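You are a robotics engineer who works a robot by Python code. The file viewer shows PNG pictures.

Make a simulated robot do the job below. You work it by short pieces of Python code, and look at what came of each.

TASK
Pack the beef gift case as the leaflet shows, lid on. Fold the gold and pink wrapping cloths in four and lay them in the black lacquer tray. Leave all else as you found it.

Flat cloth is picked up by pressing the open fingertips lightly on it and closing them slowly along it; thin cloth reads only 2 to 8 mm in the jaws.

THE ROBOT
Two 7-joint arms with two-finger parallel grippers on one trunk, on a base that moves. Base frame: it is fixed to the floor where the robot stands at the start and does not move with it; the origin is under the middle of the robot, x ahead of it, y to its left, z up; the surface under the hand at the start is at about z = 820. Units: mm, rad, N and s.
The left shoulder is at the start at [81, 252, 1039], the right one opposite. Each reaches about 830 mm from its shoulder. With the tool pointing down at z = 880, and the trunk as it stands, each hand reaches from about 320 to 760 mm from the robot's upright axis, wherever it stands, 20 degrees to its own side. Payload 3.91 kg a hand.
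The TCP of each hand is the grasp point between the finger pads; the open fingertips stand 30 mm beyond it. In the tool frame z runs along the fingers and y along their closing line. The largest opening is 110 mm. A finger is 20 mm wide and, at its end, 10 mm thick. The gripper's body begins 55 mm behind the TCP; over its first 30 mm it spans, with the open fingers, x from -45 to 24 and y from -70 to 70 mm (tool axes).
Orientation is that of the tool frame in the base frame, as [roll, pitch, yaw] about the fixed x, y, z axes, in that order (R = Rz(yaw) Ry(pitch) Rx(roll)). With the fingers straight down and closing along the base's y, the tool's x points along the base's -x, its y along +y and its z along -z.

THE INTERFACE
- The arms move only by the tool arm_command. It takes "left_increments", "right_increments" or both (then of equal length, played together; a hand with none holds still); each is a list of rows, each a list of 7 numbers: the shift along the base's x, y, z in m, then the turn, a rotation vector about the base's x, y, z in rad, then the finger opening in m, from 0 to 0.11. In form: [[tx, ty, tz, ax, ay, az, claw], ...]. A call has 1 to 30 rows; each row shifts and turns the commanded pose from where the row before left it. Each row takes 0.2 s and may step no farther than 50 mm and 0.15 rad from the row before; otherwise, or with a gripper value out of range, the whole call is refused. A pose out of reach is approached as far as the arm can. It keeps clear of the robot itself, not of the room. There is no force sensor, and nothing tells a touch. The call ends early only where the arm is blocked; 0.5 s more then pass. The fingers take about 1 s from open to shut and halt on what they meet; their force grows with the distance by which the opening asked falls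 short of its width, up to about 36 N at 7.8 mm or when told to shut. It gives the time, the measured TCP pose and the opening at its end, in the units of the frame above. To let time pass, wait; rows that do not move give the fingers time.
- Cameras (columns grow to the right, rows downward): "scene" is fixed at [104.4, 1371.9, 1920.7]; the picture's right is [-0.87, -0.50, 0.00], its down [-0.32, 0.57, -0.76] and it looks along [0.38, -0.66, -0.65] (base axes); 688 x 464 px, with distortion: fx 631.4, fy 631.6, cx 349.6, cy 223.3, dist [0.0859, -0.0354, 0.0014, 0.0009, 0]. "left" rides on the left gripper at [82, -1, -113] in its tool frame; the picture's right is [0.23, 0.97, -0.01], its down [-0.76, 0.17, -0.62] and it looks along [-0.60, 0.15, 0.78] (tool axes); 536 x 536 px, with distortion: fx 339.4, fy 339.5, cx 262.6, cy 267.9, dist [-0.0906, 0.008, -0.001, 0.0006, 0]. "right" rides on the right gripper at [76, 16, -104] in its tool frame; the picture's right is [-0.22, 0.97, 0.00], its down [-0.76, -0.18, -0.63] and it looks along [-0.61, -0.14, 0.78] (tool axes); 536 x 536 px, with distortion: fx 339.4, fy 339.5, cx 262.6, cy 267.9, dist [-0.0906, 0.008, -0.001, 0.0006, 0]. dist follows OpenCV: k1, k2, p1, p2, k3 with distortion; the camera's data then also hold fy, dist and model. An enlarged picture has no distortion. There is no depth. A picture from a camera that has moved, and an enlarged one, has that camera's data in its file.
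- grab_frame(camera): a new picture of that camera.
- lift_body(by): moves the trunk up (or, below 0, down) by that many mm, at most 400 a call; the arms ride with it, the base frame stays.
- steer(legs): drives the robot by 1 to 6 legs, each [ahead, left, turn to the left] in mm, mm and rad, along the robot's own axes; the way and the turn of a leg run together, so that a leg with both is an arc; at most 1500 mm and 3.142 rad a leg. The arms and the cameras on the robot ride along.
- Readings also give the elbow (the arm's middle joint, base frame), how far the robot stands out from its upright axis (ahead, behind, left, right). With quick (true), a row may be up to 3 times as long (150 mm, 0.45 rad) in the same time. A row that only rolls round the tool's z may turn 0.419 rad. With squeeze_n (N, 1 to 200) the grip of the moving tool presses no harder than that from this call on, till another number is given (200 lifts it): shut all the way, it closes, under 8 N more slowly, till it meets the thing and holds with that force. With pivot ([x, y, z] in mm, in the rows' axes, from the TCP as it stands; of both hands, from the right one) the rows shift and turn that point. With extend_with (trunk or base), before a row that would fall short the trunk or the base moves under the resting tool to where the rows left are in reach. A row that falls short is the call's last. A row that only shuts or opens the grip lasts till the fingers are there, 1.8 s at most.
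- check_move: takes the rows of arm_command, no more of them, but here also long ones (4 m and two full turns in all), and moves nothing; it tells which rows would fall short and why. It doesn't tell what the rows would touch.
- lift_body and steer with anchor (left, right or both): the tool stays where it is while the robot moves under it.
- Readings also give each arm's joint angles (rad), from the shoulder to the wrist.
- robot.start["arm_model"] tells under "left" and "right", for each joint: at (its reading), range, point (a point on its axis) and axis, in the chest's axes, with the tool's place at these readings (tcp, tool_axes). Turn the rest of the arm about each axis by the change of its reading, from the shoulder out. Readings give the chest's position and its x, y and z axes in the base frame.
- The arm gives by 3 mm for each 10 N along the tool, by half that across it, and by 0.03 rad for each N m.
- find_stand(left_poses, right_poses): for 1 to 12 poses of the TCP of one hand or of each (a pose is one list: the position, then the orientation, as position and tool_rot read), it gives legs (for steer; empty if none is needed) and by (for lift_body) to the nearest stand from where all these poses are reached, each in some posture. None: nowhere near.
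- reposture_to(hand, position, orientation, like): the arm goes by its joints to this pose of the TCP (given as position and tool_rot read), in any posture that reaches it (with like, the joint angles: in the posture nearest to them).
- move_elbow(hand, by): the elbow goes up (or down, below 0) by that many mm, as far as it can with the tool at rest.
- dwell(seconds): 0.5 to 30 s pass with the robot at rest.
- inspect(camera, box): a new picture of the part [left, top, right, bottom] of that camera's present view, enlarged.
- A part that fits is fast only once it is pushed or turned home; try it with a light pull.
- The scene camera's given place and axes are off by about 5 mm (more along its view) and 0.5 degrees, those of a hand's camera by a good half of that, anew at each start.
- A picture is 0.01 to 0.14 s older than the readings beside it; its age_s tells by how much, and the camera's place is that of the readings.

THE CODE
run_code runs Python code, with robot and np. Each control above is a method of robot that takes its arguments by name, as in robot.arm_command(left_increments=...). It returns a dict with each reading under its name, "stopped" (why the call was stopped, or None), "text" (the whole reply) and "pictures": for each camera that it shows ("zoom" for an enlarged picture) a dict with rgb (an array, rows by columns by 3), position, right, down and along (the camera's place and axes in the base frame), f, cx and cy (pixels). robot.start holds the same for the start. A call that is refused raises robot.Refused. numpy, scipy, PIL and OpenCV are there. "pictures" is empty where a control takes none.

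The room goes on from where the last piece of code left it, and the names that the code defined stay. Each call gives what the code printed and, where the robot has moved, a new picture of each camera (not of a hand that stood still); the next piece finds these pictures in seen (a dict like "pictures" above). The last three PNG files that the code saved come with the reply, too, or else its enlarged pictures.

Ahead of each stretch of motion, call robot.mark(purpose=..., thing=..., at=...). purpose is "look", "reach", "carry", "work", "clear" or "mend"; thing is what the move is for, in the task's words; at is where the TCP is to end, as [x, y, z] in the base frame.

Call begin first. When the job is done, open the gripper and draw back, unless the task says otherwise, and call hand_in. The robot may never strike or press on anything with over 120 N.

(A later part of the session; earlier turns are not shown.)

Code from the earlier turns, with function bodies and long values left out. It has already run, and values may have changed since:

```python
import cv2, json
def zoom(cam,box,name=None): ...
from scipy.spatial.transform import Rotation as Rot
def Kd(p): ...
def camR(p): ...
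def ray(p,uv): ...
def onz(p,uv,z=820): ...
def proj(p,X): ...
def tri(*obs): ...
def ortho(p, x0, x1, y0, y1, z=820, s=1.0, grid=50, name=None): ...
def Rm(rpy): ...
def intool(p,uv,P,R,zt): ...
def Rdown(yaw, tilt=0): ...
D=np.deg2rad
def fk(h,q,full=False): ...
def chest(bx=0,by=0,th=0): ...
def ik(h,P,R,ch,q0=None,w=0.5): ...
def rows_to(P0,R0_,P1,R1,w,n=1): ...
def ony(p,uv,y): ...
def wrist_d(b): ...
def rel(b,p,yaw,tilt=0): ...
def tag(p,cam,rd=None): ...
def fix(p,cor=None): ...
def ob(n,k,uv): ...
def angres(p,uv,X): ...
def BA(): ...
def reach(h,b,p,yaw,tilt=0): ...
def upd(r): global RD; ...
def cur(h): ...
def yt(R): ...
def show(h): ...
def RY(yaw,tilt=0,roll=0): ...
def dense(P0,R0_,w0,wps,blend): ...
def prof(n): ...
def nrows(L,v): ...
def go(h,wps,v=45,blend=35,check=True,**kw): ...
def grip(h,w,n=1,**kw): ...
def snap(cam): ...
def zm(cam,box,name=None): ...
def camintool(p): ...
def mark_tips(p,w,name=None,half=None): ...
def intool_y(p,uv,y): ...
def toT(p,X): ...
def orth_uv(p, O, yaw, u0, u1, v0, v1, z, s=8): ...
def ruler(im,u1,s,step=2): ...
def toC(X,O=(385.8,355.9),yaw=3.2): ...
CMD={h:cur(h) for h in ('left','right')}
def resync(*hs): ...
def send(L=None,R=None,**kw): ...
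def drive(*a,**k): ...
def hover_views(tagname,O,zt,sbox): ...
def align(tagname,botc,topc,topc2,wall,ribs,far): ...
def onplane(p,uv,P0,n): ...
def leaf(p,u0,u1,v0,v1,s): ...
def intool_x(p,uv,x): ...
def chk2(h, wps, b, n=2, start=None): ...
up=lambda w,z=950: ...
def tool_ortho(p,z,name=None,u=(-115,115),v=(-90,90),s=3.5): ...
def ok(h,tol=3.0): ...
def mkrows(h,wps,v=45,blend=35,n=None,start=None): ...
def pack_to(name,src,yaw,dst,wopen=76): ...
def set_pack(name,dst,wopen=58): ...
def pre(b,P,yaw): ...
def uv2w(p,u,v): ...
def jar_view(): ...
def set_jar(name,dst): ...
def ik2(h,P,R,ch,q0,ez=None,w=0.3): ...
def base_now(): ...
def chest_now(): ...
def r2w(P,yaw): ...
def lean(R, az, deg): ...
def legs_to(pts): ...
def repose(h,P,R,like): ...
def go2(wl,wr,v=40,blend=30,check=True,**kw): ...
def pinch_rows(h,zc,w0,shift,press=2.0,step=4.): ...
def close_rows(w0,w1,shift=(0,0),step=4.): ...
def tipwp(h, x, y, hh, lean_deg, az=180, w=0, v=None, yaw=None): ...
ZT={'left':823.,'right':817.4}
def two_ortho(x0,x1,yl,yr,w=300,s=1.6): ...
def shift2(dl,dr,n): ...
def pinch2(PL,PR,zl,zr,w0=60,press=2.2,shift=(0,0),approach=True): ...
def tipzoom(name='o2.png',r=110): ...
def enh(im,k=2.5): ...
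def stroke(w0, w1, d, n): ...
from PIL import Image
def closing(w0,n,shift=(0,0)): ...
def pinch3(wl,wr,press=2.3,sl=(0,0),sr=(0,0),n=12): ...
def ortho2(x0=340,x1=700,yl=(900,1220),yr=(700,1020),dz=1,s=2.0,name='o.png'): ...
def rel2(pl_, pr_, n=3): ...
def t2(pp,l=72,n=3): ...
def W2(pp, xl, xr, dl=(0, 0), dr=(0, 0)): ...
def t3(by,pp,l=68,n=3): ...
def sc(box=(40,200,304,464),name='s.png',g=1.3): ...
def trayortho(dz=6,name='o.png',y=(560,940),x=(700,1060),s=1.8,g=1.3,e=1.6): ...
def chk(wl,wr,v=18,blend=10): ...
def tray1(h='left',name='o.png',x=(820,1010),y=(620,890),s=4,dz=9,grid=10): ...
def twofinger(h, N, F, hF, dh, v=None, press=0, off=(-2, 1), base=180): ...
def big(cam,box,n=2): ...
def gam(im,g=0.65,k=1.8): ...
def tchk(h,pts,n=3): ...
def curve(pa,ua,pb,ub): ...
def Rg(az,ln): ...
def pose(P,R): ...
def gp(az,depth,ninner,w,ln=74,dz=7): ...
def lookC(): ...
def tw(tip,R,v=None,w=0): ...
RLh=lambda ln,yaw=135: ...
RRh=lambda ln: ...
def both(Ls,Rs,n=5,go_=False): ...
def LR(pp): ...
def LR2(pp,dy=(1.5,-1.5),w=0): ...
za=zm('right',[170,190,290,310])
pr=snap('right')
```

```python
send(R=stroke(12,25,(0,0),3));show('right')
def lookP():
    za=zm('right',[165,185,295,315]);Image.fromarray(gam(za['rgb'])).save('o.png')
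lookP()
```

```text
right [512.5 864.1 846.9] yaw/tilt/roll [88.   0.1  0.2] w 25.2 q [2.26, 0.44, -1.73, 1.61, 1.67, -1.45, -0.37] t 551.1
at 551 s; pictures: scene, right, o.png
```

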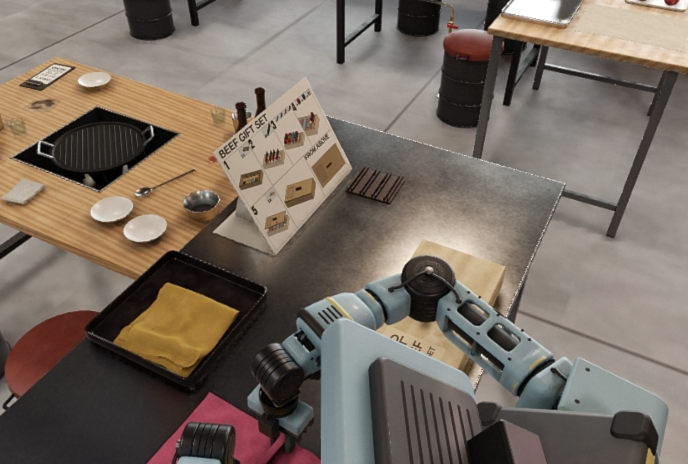

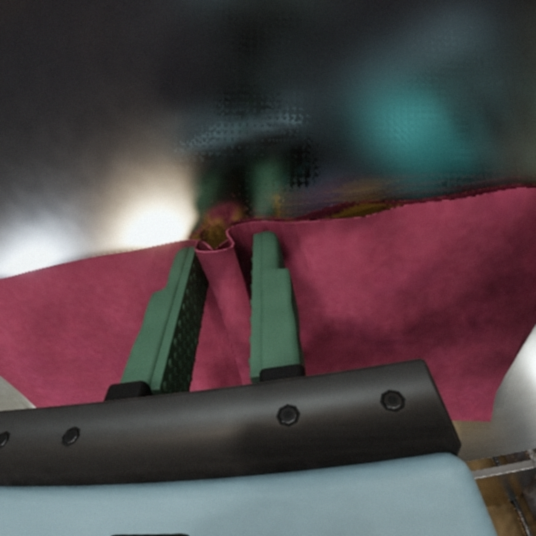

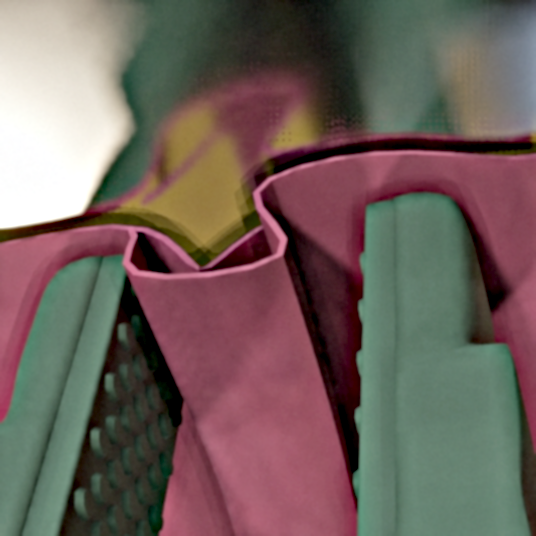

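```python
send(R=stroke(25,38,(0,0),3));show('right');lookP()
```

```text
right [512.1 864.1 847. ] yaw/tilt/roll [87.9  0.2  0.1] w 38.1 q [2.26, 0.44, -1.73, 1.62, 1.66, -1.45, -0.37] t 552.0
at 552 s; pictures: scene, right, o.png
```

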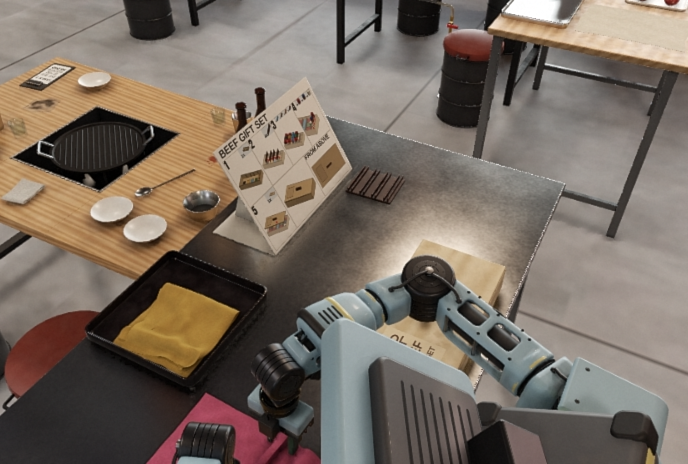

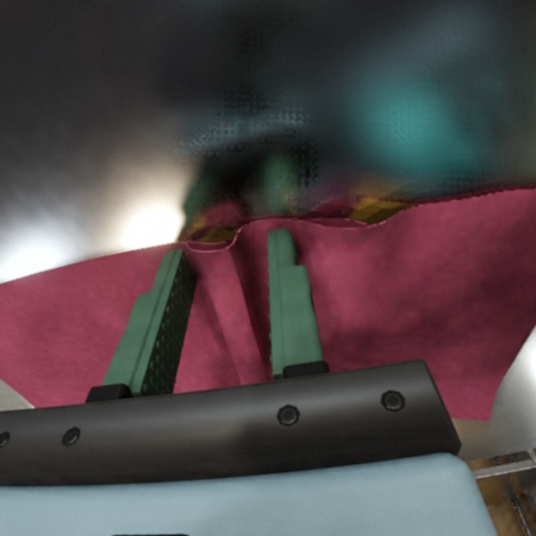

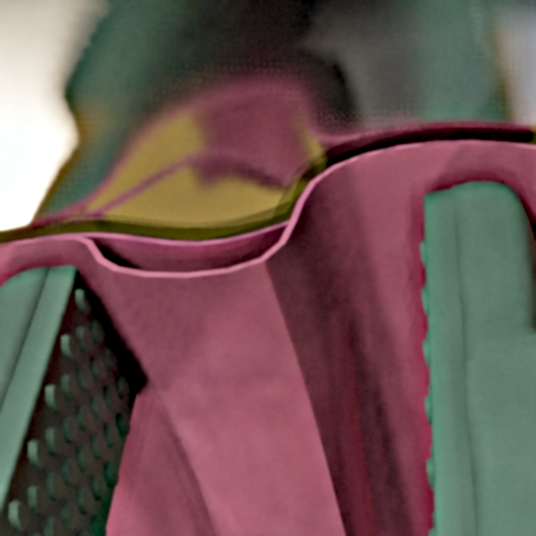

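```python
R=stroke(38,53,(7.5,0),5);R[0][4]=D(-0.6)   # near finger a little lower
print(yt(Rot.from_rotvec([0,D(-0.6),0]).as_matrix()@CMD['right'][1]),(Rot.from_rotvec([0,D(-0.6),0]).as_matrix()@np.array([1,0,0]))[2])
send(R=R);show('right');print(cur('right')[0]-CMD['right'][0])
za=zm('right',[145,165,325,345]);Image.fromarray(gam(za['rgb'])).save('o.png')
```

```text
[88.   0.  -0.6] 0.010471784116245792
right [519.4 864.3 847.4] yaw/tilt/roll [88.  -0.2 -0.4] w 53.2 q [2.26, 0.42, -1.73, 1.59, 1.66, -1.45, -0.38] t 553.3
[0.9 0.3 2.8]
at 553 s; pictures: scene, right, o.png
```

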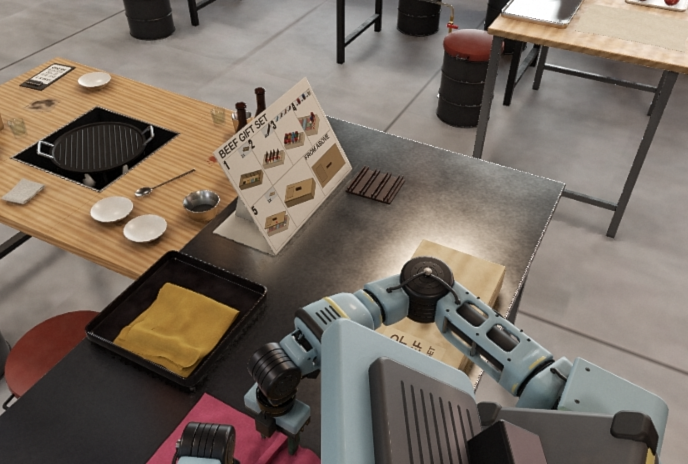

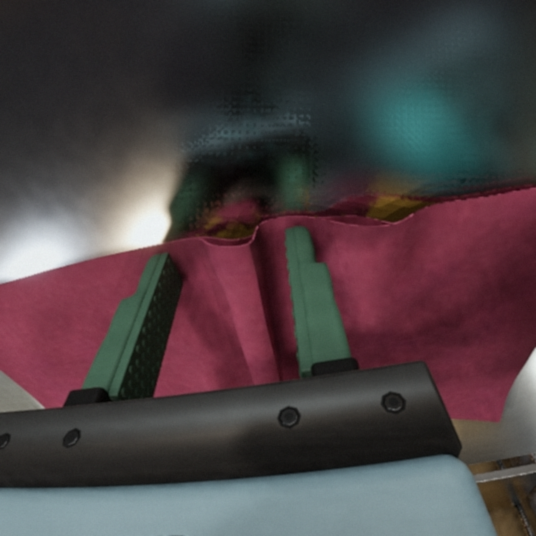

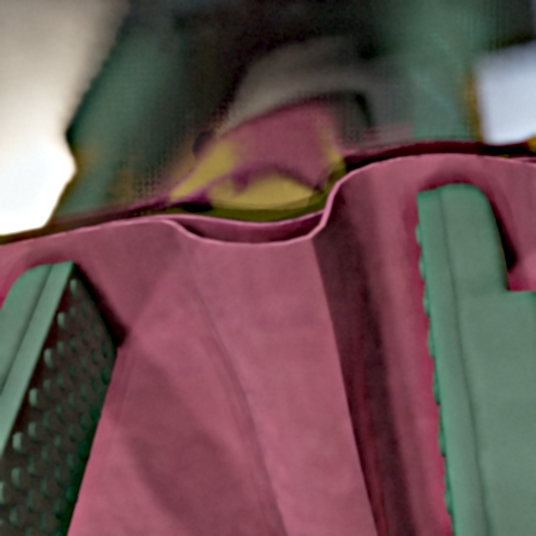

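```python
za=zm('right',[165,195,305,335]);F_=fix(za);print(F_['position'])
a=ortho(F_,485,550,835,900,ZT['right']+14,10,5);b=ortho(F_,485,550,835,900,ZT['right']+6,10,5)
Image.fromarray(gam(np.hstack([a,b]))).save('o.png')
```

```text
[482.2 776.4 946.2]
at 553 s; pictures: o.png
```

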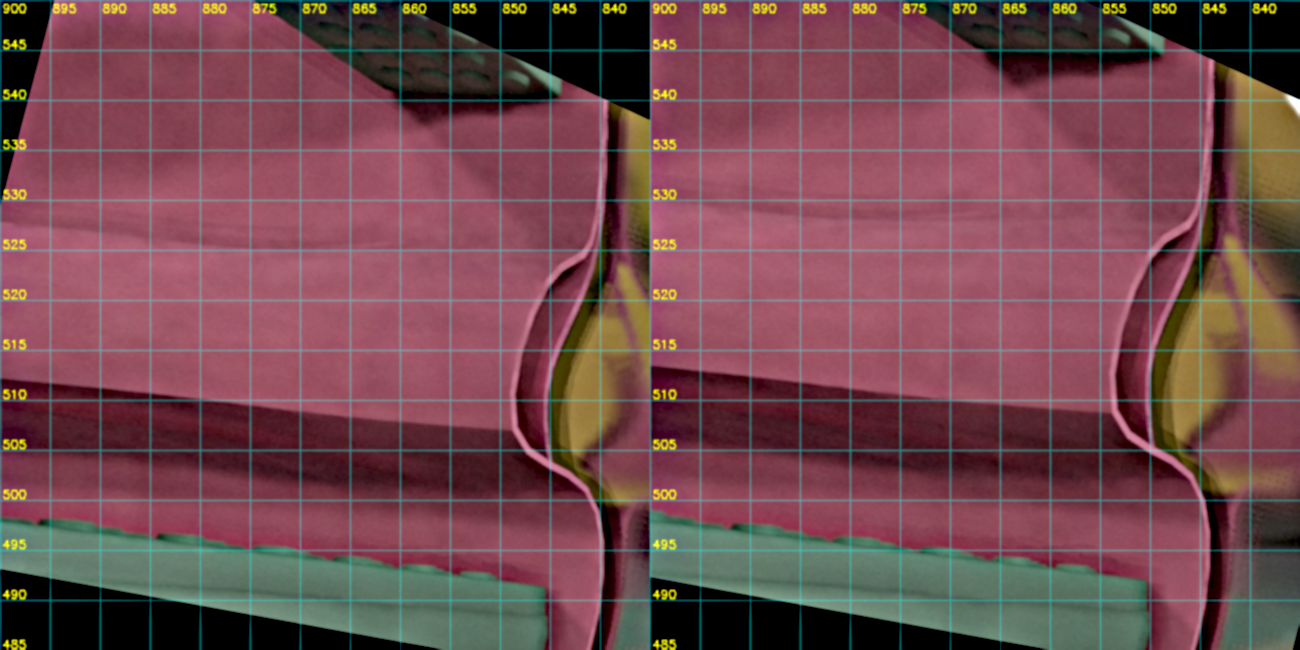

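```python
pl=snap('left');pr=snap('right')
Image.fromarray(np.hstack([pl['rgb'],pr['rgb']])).save('a.png')
lookP()
ortho2(330,740,(820,1120),(780,1080),1,1.6,'b.png')
```

```text
at 553 s; pictures: a.png, o.png, b.png
```

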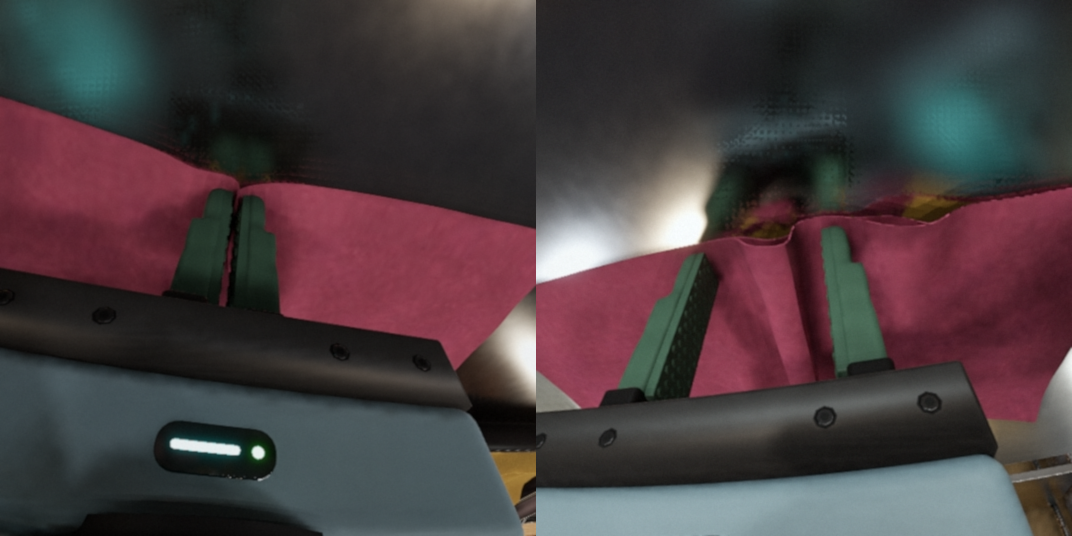

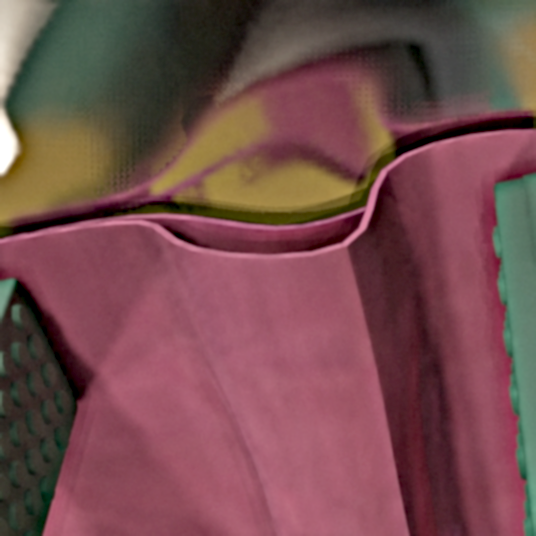

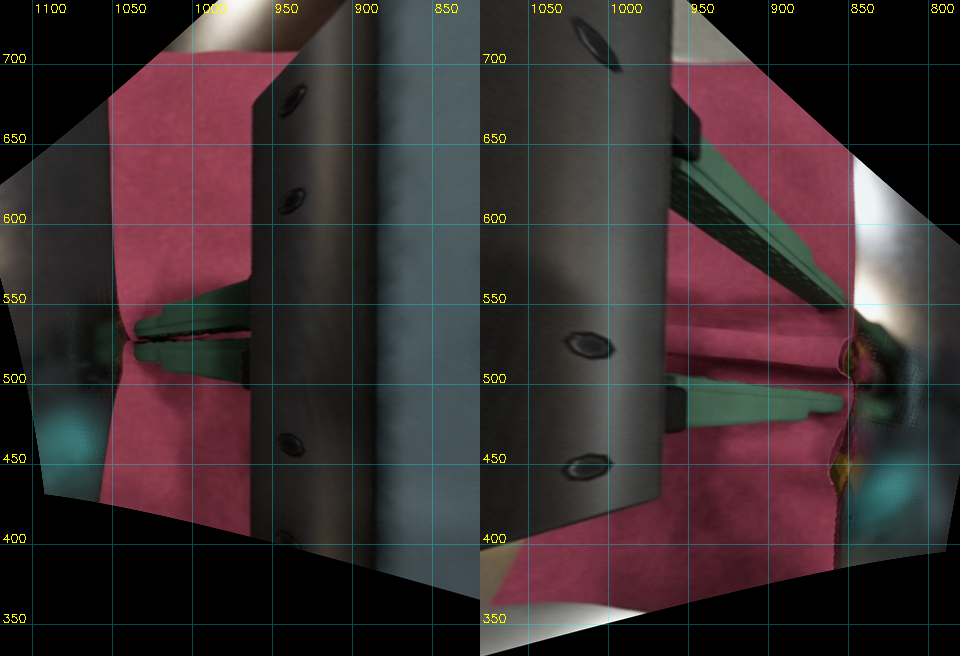

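```python
robot.mark(purpose='mend',thing='pink cloth',at=[515,864,862])
wl=[((527.5,1026,860),RY(-90),0),((526,1022,900),RY(-90),0)]
wr=[((517,864,858),RY(88),53),((515,864,864),RY(88),53)]
go2(wl,wr,v=10,blend=5)
pl=snap('left');pr=snap('right')
Image.fromarray(np.hstack([pl['rgb'],pr['rgb']])).save('a.png')
za=zm('right',[140,150,340,350]);Image.fromarray(gam(za['rgb'])).save('o.png')
```

```text
left [ 525.5 1022.1  900.9] yaw/tilt/roll [-89.8   0.2   0.1] w 2.8 q [2.27, 0.33, -1.59, 1.49, 1.68, -1.6, -0.41] t 554.9
right [516.4 863.5 864.5] yaw/tilt/roll [87.9  0.2 -0.2] w 53.2 q [2.28, 0.44, -1.71, 1.6, 1.68, -1.48, -0.38] t 554.9
at 555 s; pictures: scene, right, left, a.png, o.png
```

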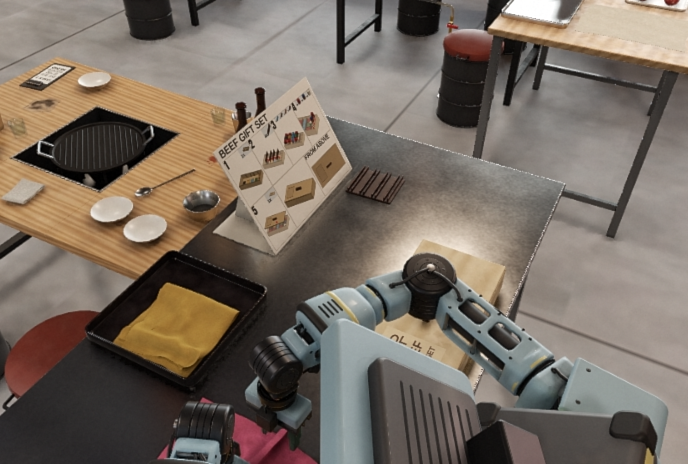

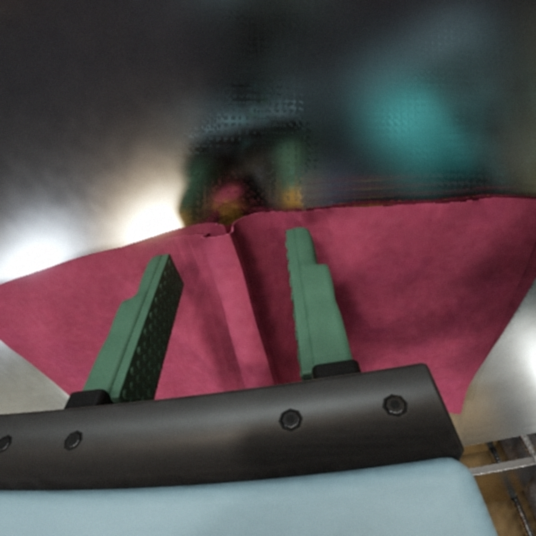

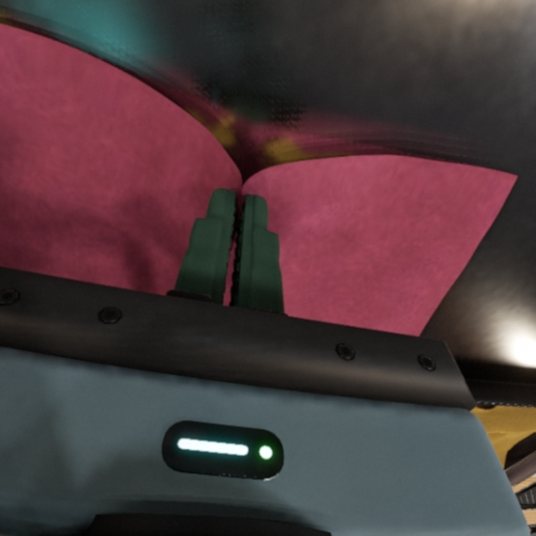

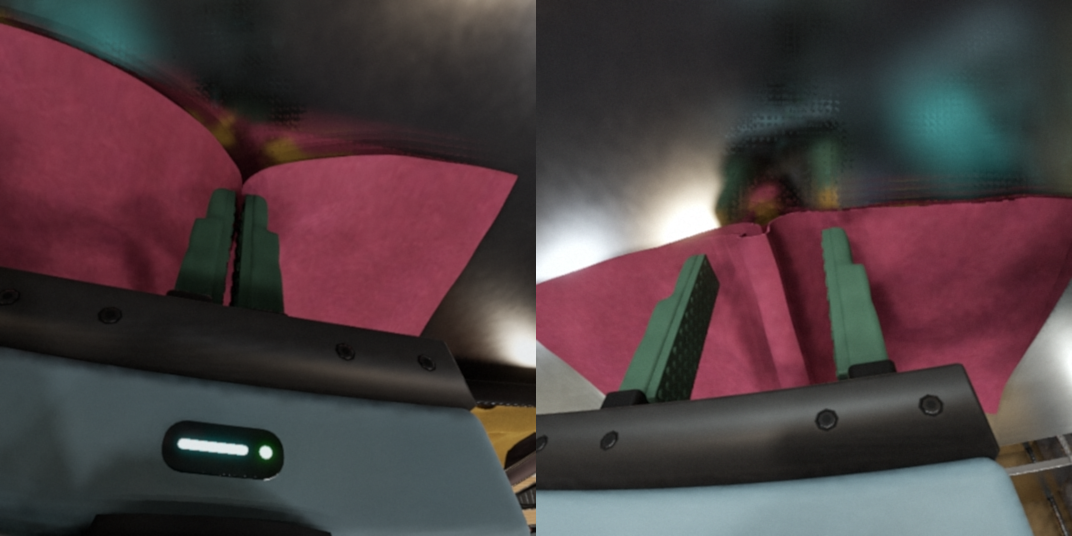

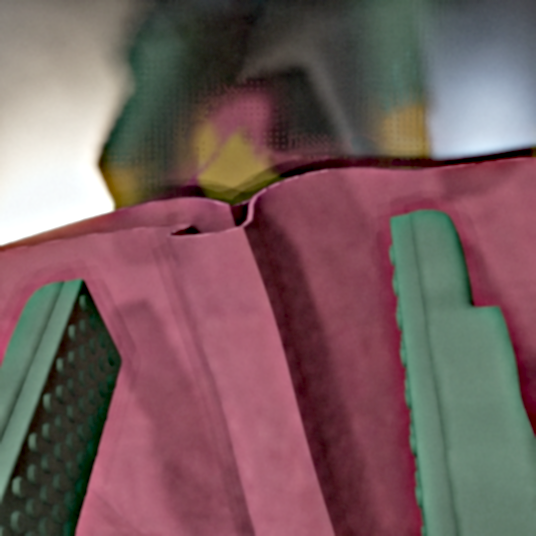

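```python
za=zm('right',[185,190,275,280]);Image.fromarray(gam(za['rgb'])).save('o.png')
pr=snap('right');p=fix(pr)
print(pr['position'],pr['P'])
for uv in [(231,234),(245,280),(260,335),(273,385),(205,235),(220,310),(240,388),(240,215),(245,230)]:
    print(uv,[np.round(onz(p,uv,817.4+h),1).tolist() for h in (2,14,24,34)])
Image.fromarray(ortho(p,440,600,820,980,817.4+16,4,20)).save('b.png')
```

```text
[480.1 773.2 967.4] [516.4 863.5 864.5]
(231, 234) [[517.0, 858.0, 819.4], [513.9, 851.0, 831.4], [511.3, 845.2, 841.4], [508.7, 839.4, 851.4]]
(245, 280) [[518.7, 888.4, 819.4], [515.5, 878.8, 831.4], [512.7, 870.9, 841.4], [510.0, 863.0, 851.4]]
(260, 335) [[522.6, 934.5, 819.4], [519.0, 921.1, 831.4], [516.0, 909.9, 841.4], [513.0, 898.8, 851.4]]
(273, 385) [[527.8, 991.4, 819.4], [523.8, 973.2, 831.4], [520.4, 958.1, 841.4], [517.1, 942.9, 851.4]]
(205, 235) [[529.7, 855.2, 819.4], [525.5, 848.5, 831.4], [522.0, 842.8, 841.4], [518.5, 837.2, 851.4]]
(220, 310) [[539.7, 906.8, 819.4], [534.7, 895.7, 831.4], [530.5, 886.5, 841.4], [526.3, 877.3, 851.4]]
(240, 388) [[552.7, 988.8, 819.4], [546.6, 970.9, 831.4], [541.5, 955.9, 841.4], [536.4, 941.0, 851.4]]
(240, 215) [[509.5, 849.0, 819.4], [507.0, 842.7, 831.4], [505.0, 837.6, 841.4], [502.9, 832.4, 851.4]]
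(245, 230) [[509.6, 857.6, 819.4], [507.1, 850.7, 831.4], [505.0, 844.9, 841.4], [502.9, 839.1, 851.4]]
at 555 s; pictures: o.png, b.png
```

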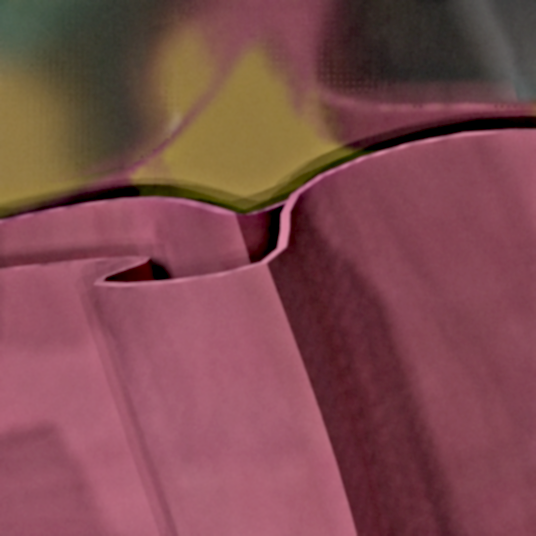

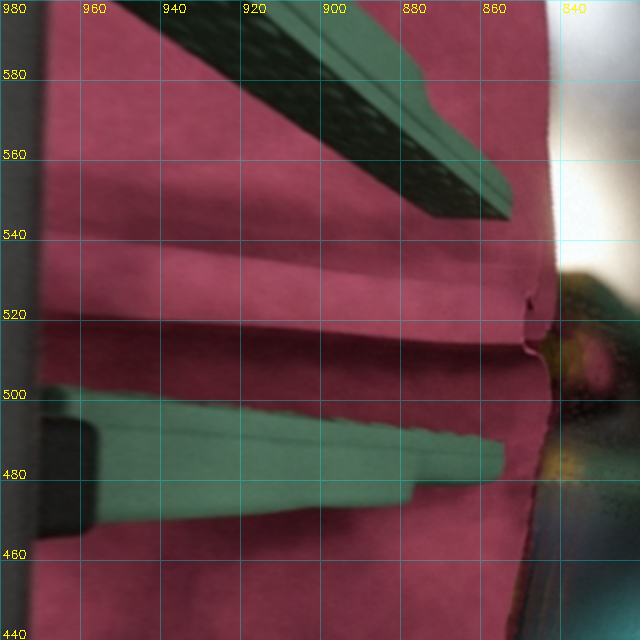

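```python
robot.mark(purpose='mend',thing='pink cloth',at=[512,868,848])
Rr=lean(RY(88),0,5)
wr=[tw((514.5,867,817.4+18),Rr,6,21),tw((514.5,867,817.4+17),Rr,1,21),tw((514.5,867,817.4+0.5),Rr,5,21)]
rows=rows_to(*CMD['right'],wr[0][0],Rr,37,1)
rows=[[*(np.array(rows[0][:6])/3),w/1000] for w in (42,31,21)]+[[0,0,0,0,0,0,.021]]+[[0,0,-d/1000,0,0,0,.021] for d in (4,5,4,3,1.5)]
send(R=[[float(a) for a in r] for r in rows]);show('right');print(CMD['right'][0])
za=zm('right',[185,190,305,310]);Image.fromarray(gam(za['rgb'])).save('o.png')
```

```text
right [512.8 867.  848.7] yaw/tilt/roll [88.   0.2 -5.2] w 20.7 q [2.29, 0.45, -1.75, 1.69, 1.59, -1.4, -0.3] t 557.2
[511.9 867.  847.8]
at 557 s; pictures: scene, right, o.png
```

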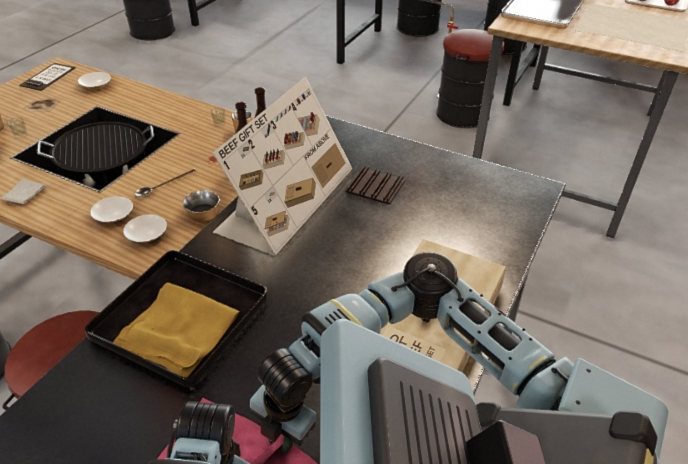

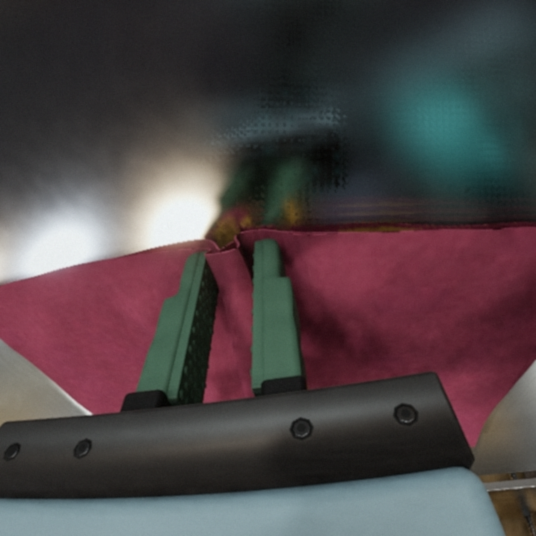

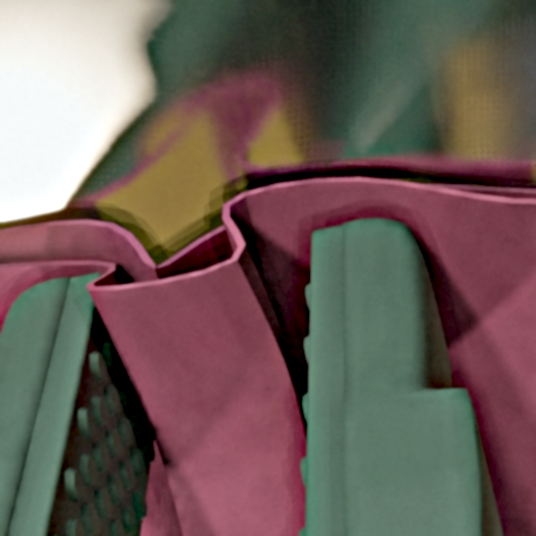

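```python
robot.mark(purpose='mend',thing='pink cloth',at=[535,866,847])
R1=lean(RY(88),0,0.6)
rows=rows_to(*CMD['right'],np.array([514.2,867,845.0]),R1,21,3)+stroke(21,63,(21,-0.7),9)
send(R=rows);show('right');print(CMD['right'][0])
za=zm('right',[160,170,320,330]);Image.fromarray(gam(za['rgb'])).save('o.png')
pr=snap('right');p=fix(pr)
Image.fromarray(ortho(p,450,610,820,980,817.4+3,4,20)).save('b.png')
```

```text
right [535.5 866.4 847.3] yaw/tilt/roll [88.1 -0.  -0.3] w 63.0 q [2.26, 0.4, -1.72, 1.51, 1.66, -1.46, -0.44] t 559.9
[535.2 866.3 845. ]
at 560 s; pictures: scene, right, o.png, b.png
```

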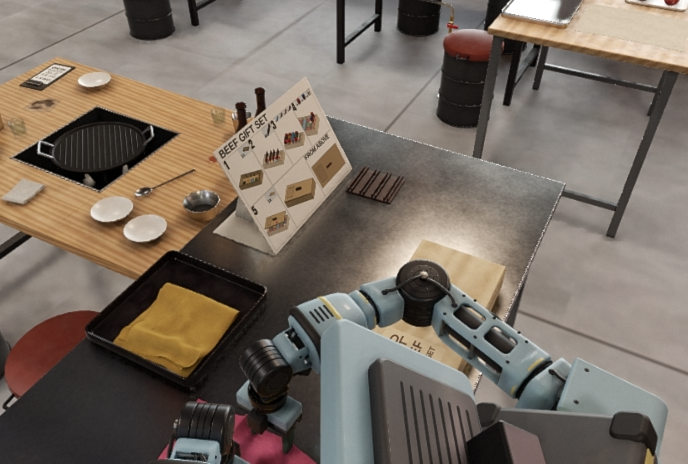

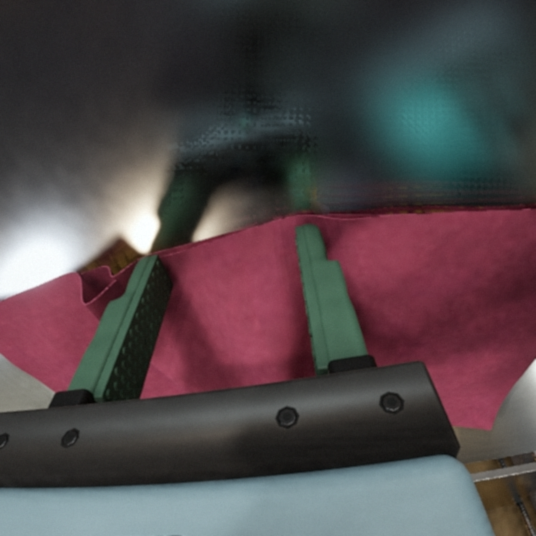

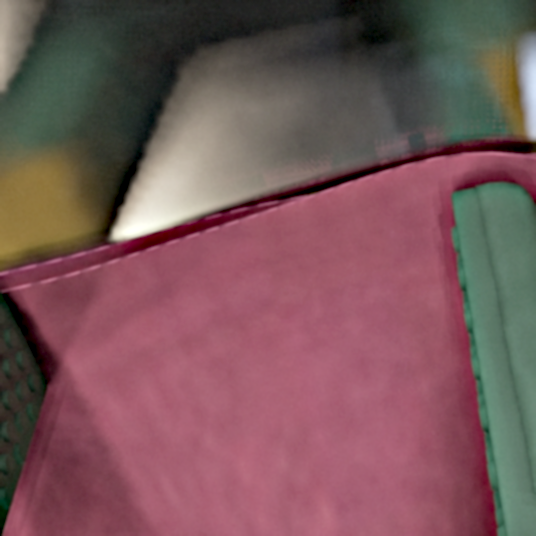

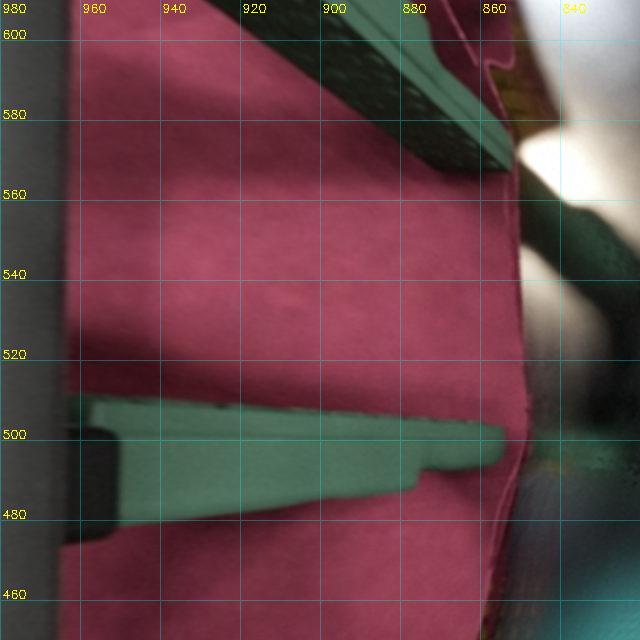

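```python
za=zm('right',[150,195,330,395]);pz=fix(za) if 'cam' in za else za
im=ortho(pz,490,580,835,965,817.4+3,7,0).astype(float)
g=cv2.GaussianBlur(im[...,0],(0,0),3);g2=g-cv2.GaussianBlur(g,(0,0),25)
a=np.clip(128+g2*14,0,255).astype('u1');a=np.dstack([a]*3).copy()
b=np.clip((im-im.mean())*2.2+128,0,255).astype('u1').copy()
for I in (a,b):
    for x in range(500,580,10): cv2.putText(I,str(x),(2,int((580-x)*7)+4),0,.45,(255,255,0),1)
    for y in range(840,965,20): cv2.putText(I,str(y),(int((965-y)*7)-12,12),0,.45,(255,255,0),1)
Image.fromarray(np.vstack([a,b])).save('b.png')
zb=zm('right',[60,230,180,350]);Image.fromarray(gam(zb['rgb'])).save('o.png')
```

```text
at 560 s; pictures: b.png, o.png
```

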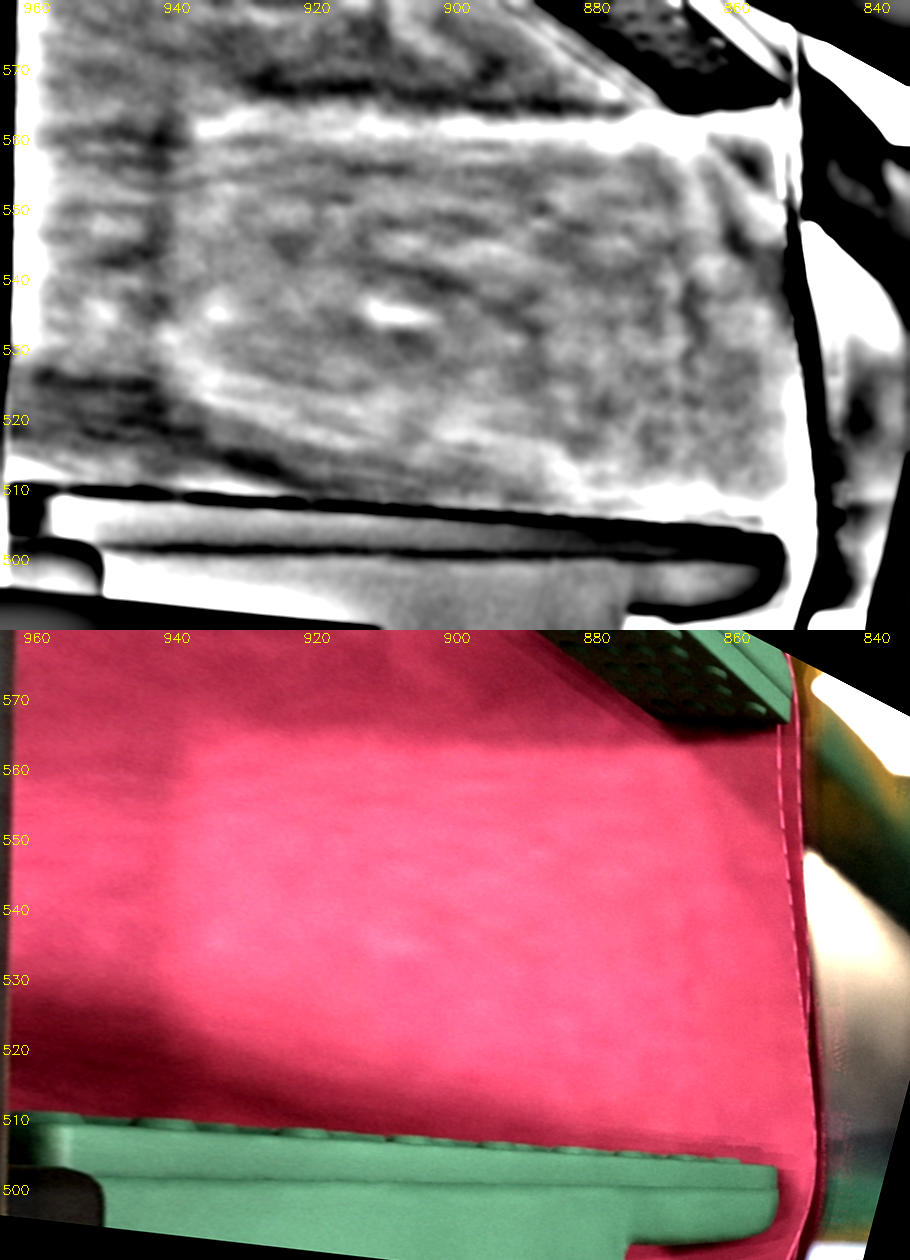

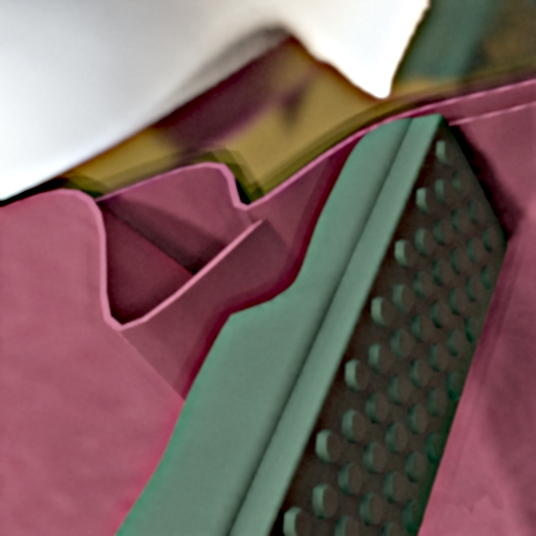

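```python
old=np.array(Image.open('a.png'))[:,536:,:3]
pr=snap('right')
P0=np.array([516.4,863.5,864.5]);R0=RY(87.9,0.2,-0.2)
po=dict(pr);po['rgb']=old
dR=R0@pr['R'].T
po['position']=P0+dR@(np.array(pr['position'])-pr['P'])
for k in ('right','down','along'): po[k]=dR@np.array(pr[k])
print(po['position'])
A=ortho(fix(po),330,560,820,1000,819.4,3,20);B=ortho(fix(pr),330,560,820,1000,819.4,3,20)
Image.fromarray(np.hstack([A,B])).save('b.png')
```

```text
[479.1 773.4 967.5]
at 560 s; pictures: b.png
```

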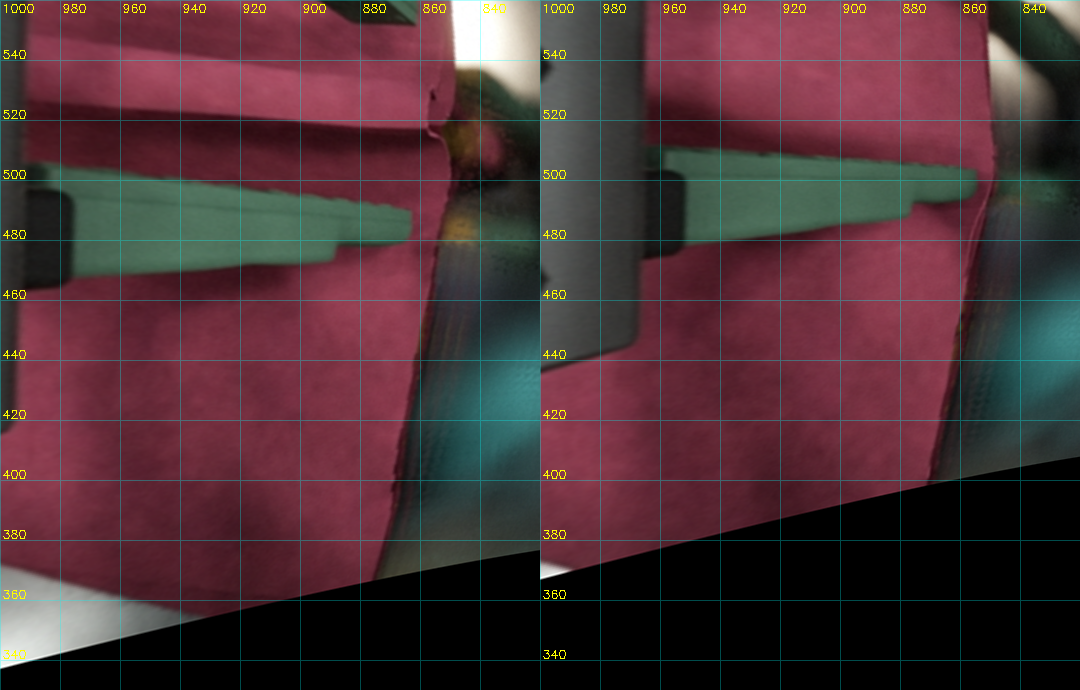

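```python
def hp(im,s1=1.5,s2=12):
    g=np.log(im[...,0].astype('f')+5);return cv2.GaussianBlur(g,(0,0),s1)-cv2.GaussianBlur(g,(0,0),s2)
s=2
A=ortho(fix(po),380,490,850,1000,819.4,s,0);B=ortho(fix(pr),380,490,850,1000,819.4,s,0)
a,b=hp(A),hp(B)
for (x0,x1,y0,y1) in [(420,455,885,925),(420,455,915,950),(430,460,878,910)]:
    T=a[int((490-x1)*s):int((490-x0)*s),int((1000-y1)*s):int((1000-y0)*s)]
    m=cv2.matchTemplate(b,T,cv2.TM_CCOEFF_NORMED)
    r0,c0=int((490-x1)*s),int((1000-y1)*s);k=24
    w=m[r0-k:r0+k+1,c0-k:c0+k+1];i,j=np.unravel_index(w.argmax(),w.shape)
    print((x0,x1,y0,y1),'dx',-(i-k)/s,'dy',-(j-k)/s,round(float(w.max()),2))
Image.fromarray(np.clip(128+np.hstack([a,b])*2500,0,255).astype('u1')).resize((1200,440)).save('b.png')
```

```text
(420, 455, 885, 925) dx -1.0 dy 1.0 0.59
(420, 455, 915, 950) dx 12.0 dy -8.5 0.51
(430, 460, 878, 910) dx -0.5 dy 0.0 0.57
at 560 s; pictures: b.png
```

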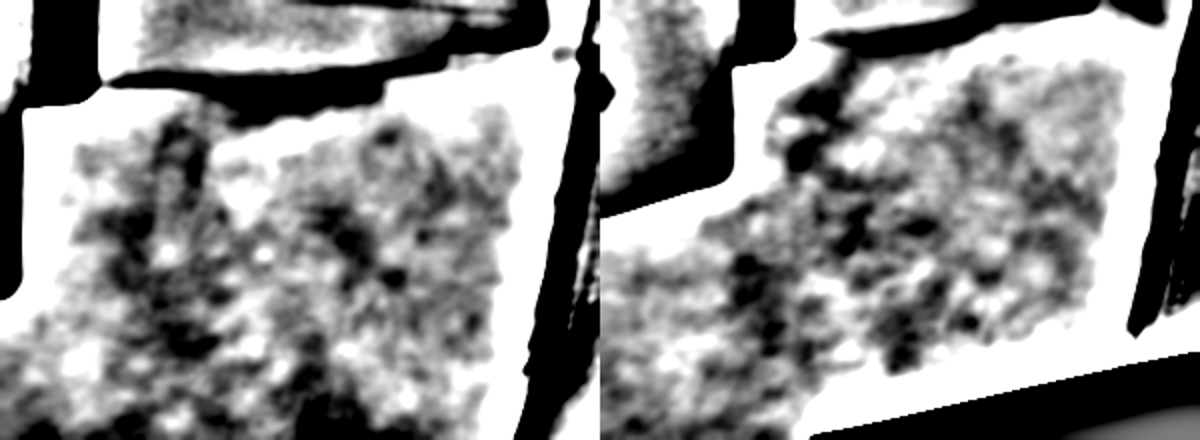

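```python
robot.mark(purpose='mend',thing='pink cloth',at=[527.5,868,847])
rows=[[0,0,.004,0,0,0,.063],[0,0,.004,0,0,0,.063],[-.002,.0004,.001,0,0,0,.055],[-.003,.0006,0,0,0,0,.045],[-.003,.0006,0,0,0,0,.037],[0,0,-.002,0,0,0,.037],[0,0,-.004,0,0,0,.037],[0,0,-.003,0,0,0,.037]]
send(R=rows);show('right');print(CMD['right'][0])
za=zm('right',[170,180,310,320]);Image.fromarray(gam(za['rgb'])).save('o.png')
```

```text
right [528.6 867.6 847.1] yaw/tilt/roll [88.   0.  -0.6] w 37.0 q [2.25, 0.41, -1.72, 1.55, 1.66, -1.46, -0.4] t 561.8
[527.2 867.9 845. ]
at 562 s; pictures: scene, right, o.png
```

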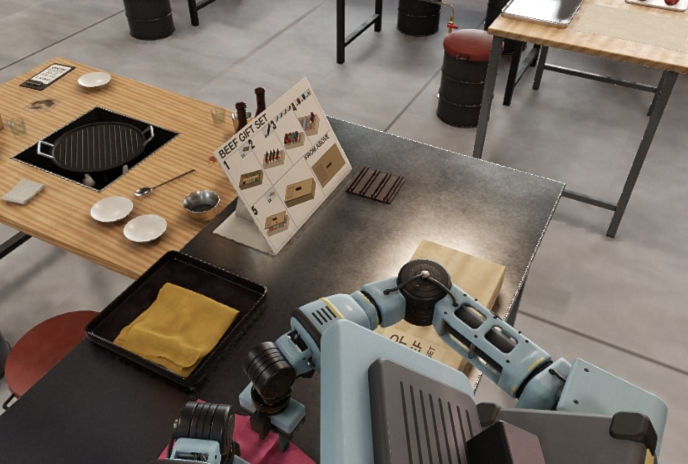

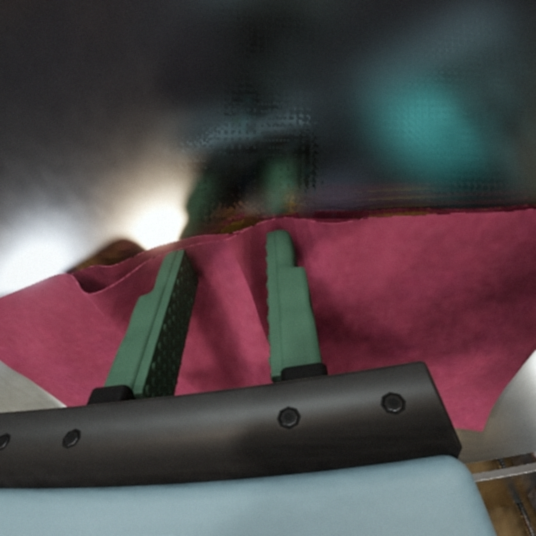

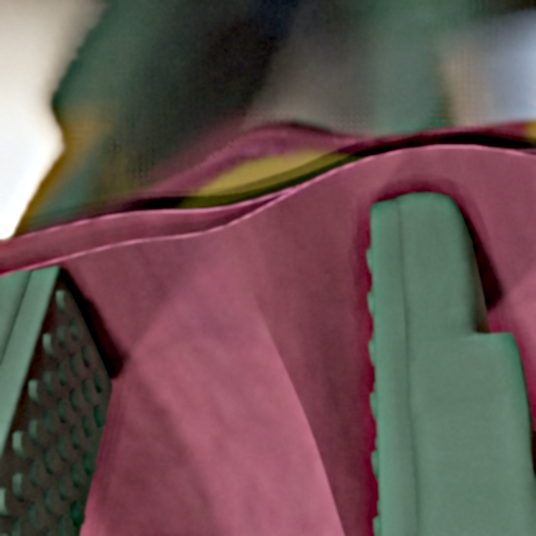

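```python
robot.mark(purpose='mend',thing='pink cloth',at=[526,868,847])
send(R=closing(37,10,(-1.5,0))+[[0]*7]);show('right');print(CMD['right'][0])
za=zm('right',[190,190,290,290]);Image.fromarray(gam(za['rgb'])).save('o.png')
```

```text
right [527.1 868.2 846.9] yaw/tilt/roll [87.9  0.2 -0.5] w 3.9 q [2.25, 0.41, -1.72, 1.55, 1.66, -1.46, -0.4] t 565.1
[525.7 867.9 845. ]
at 565 s; pictures: scene, right, o.png
```

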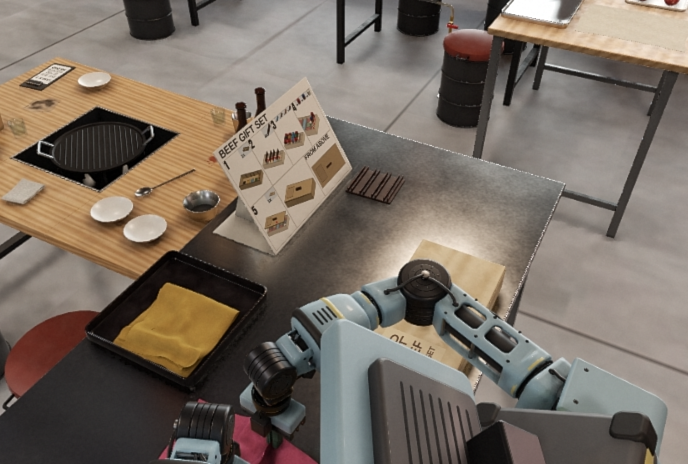

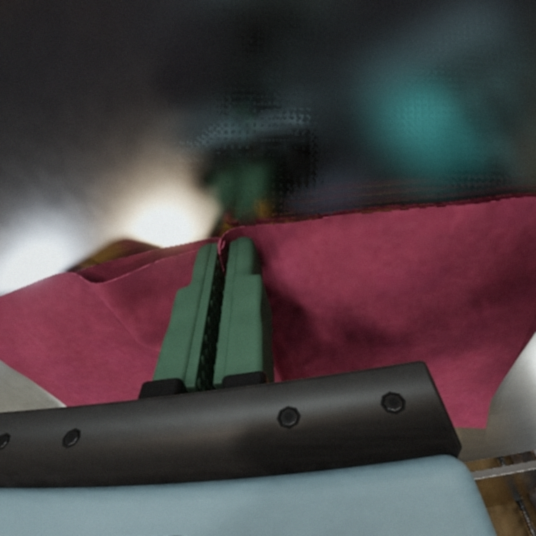

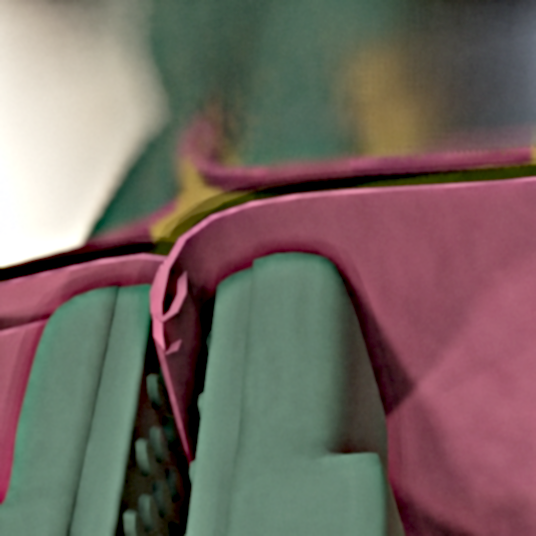

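```python
robot.mark(purpose='work',thing='pink cloth',at=[530,867,950])
wl=[((527,1024,908),RY(-90),0),((531,1026,955.6),RY(-90),0)]
wr=[((526,867,893),RY(89),0),((526,867,950),RY(90),0)]
go2(wl,wr,v=14,blend=15)
pl=snap('left');pr=snap('right')
Image.fromarray(np.hstack([pl['rgb'],pr['rgb']])).save('a.png')
```

```text
left [ 530.6 1026.6  955.6] yaw/tilt/roll [-89.9   0.3   0.1] w 2.8 q [2.34, 0.32, -1.53, 1.43, 1.73, -1.69, -0.44] t 567.1
right [526.9 866.7 950.4] yaw/tilt/roll [90.2 -0.  -0.1] w 3.9 q [2.4, 0.4, -1.64, 1.5, 1.8, -1.62, -0.48] t 567.1
at 567 s; pictures: scene, right, left, a.png
```

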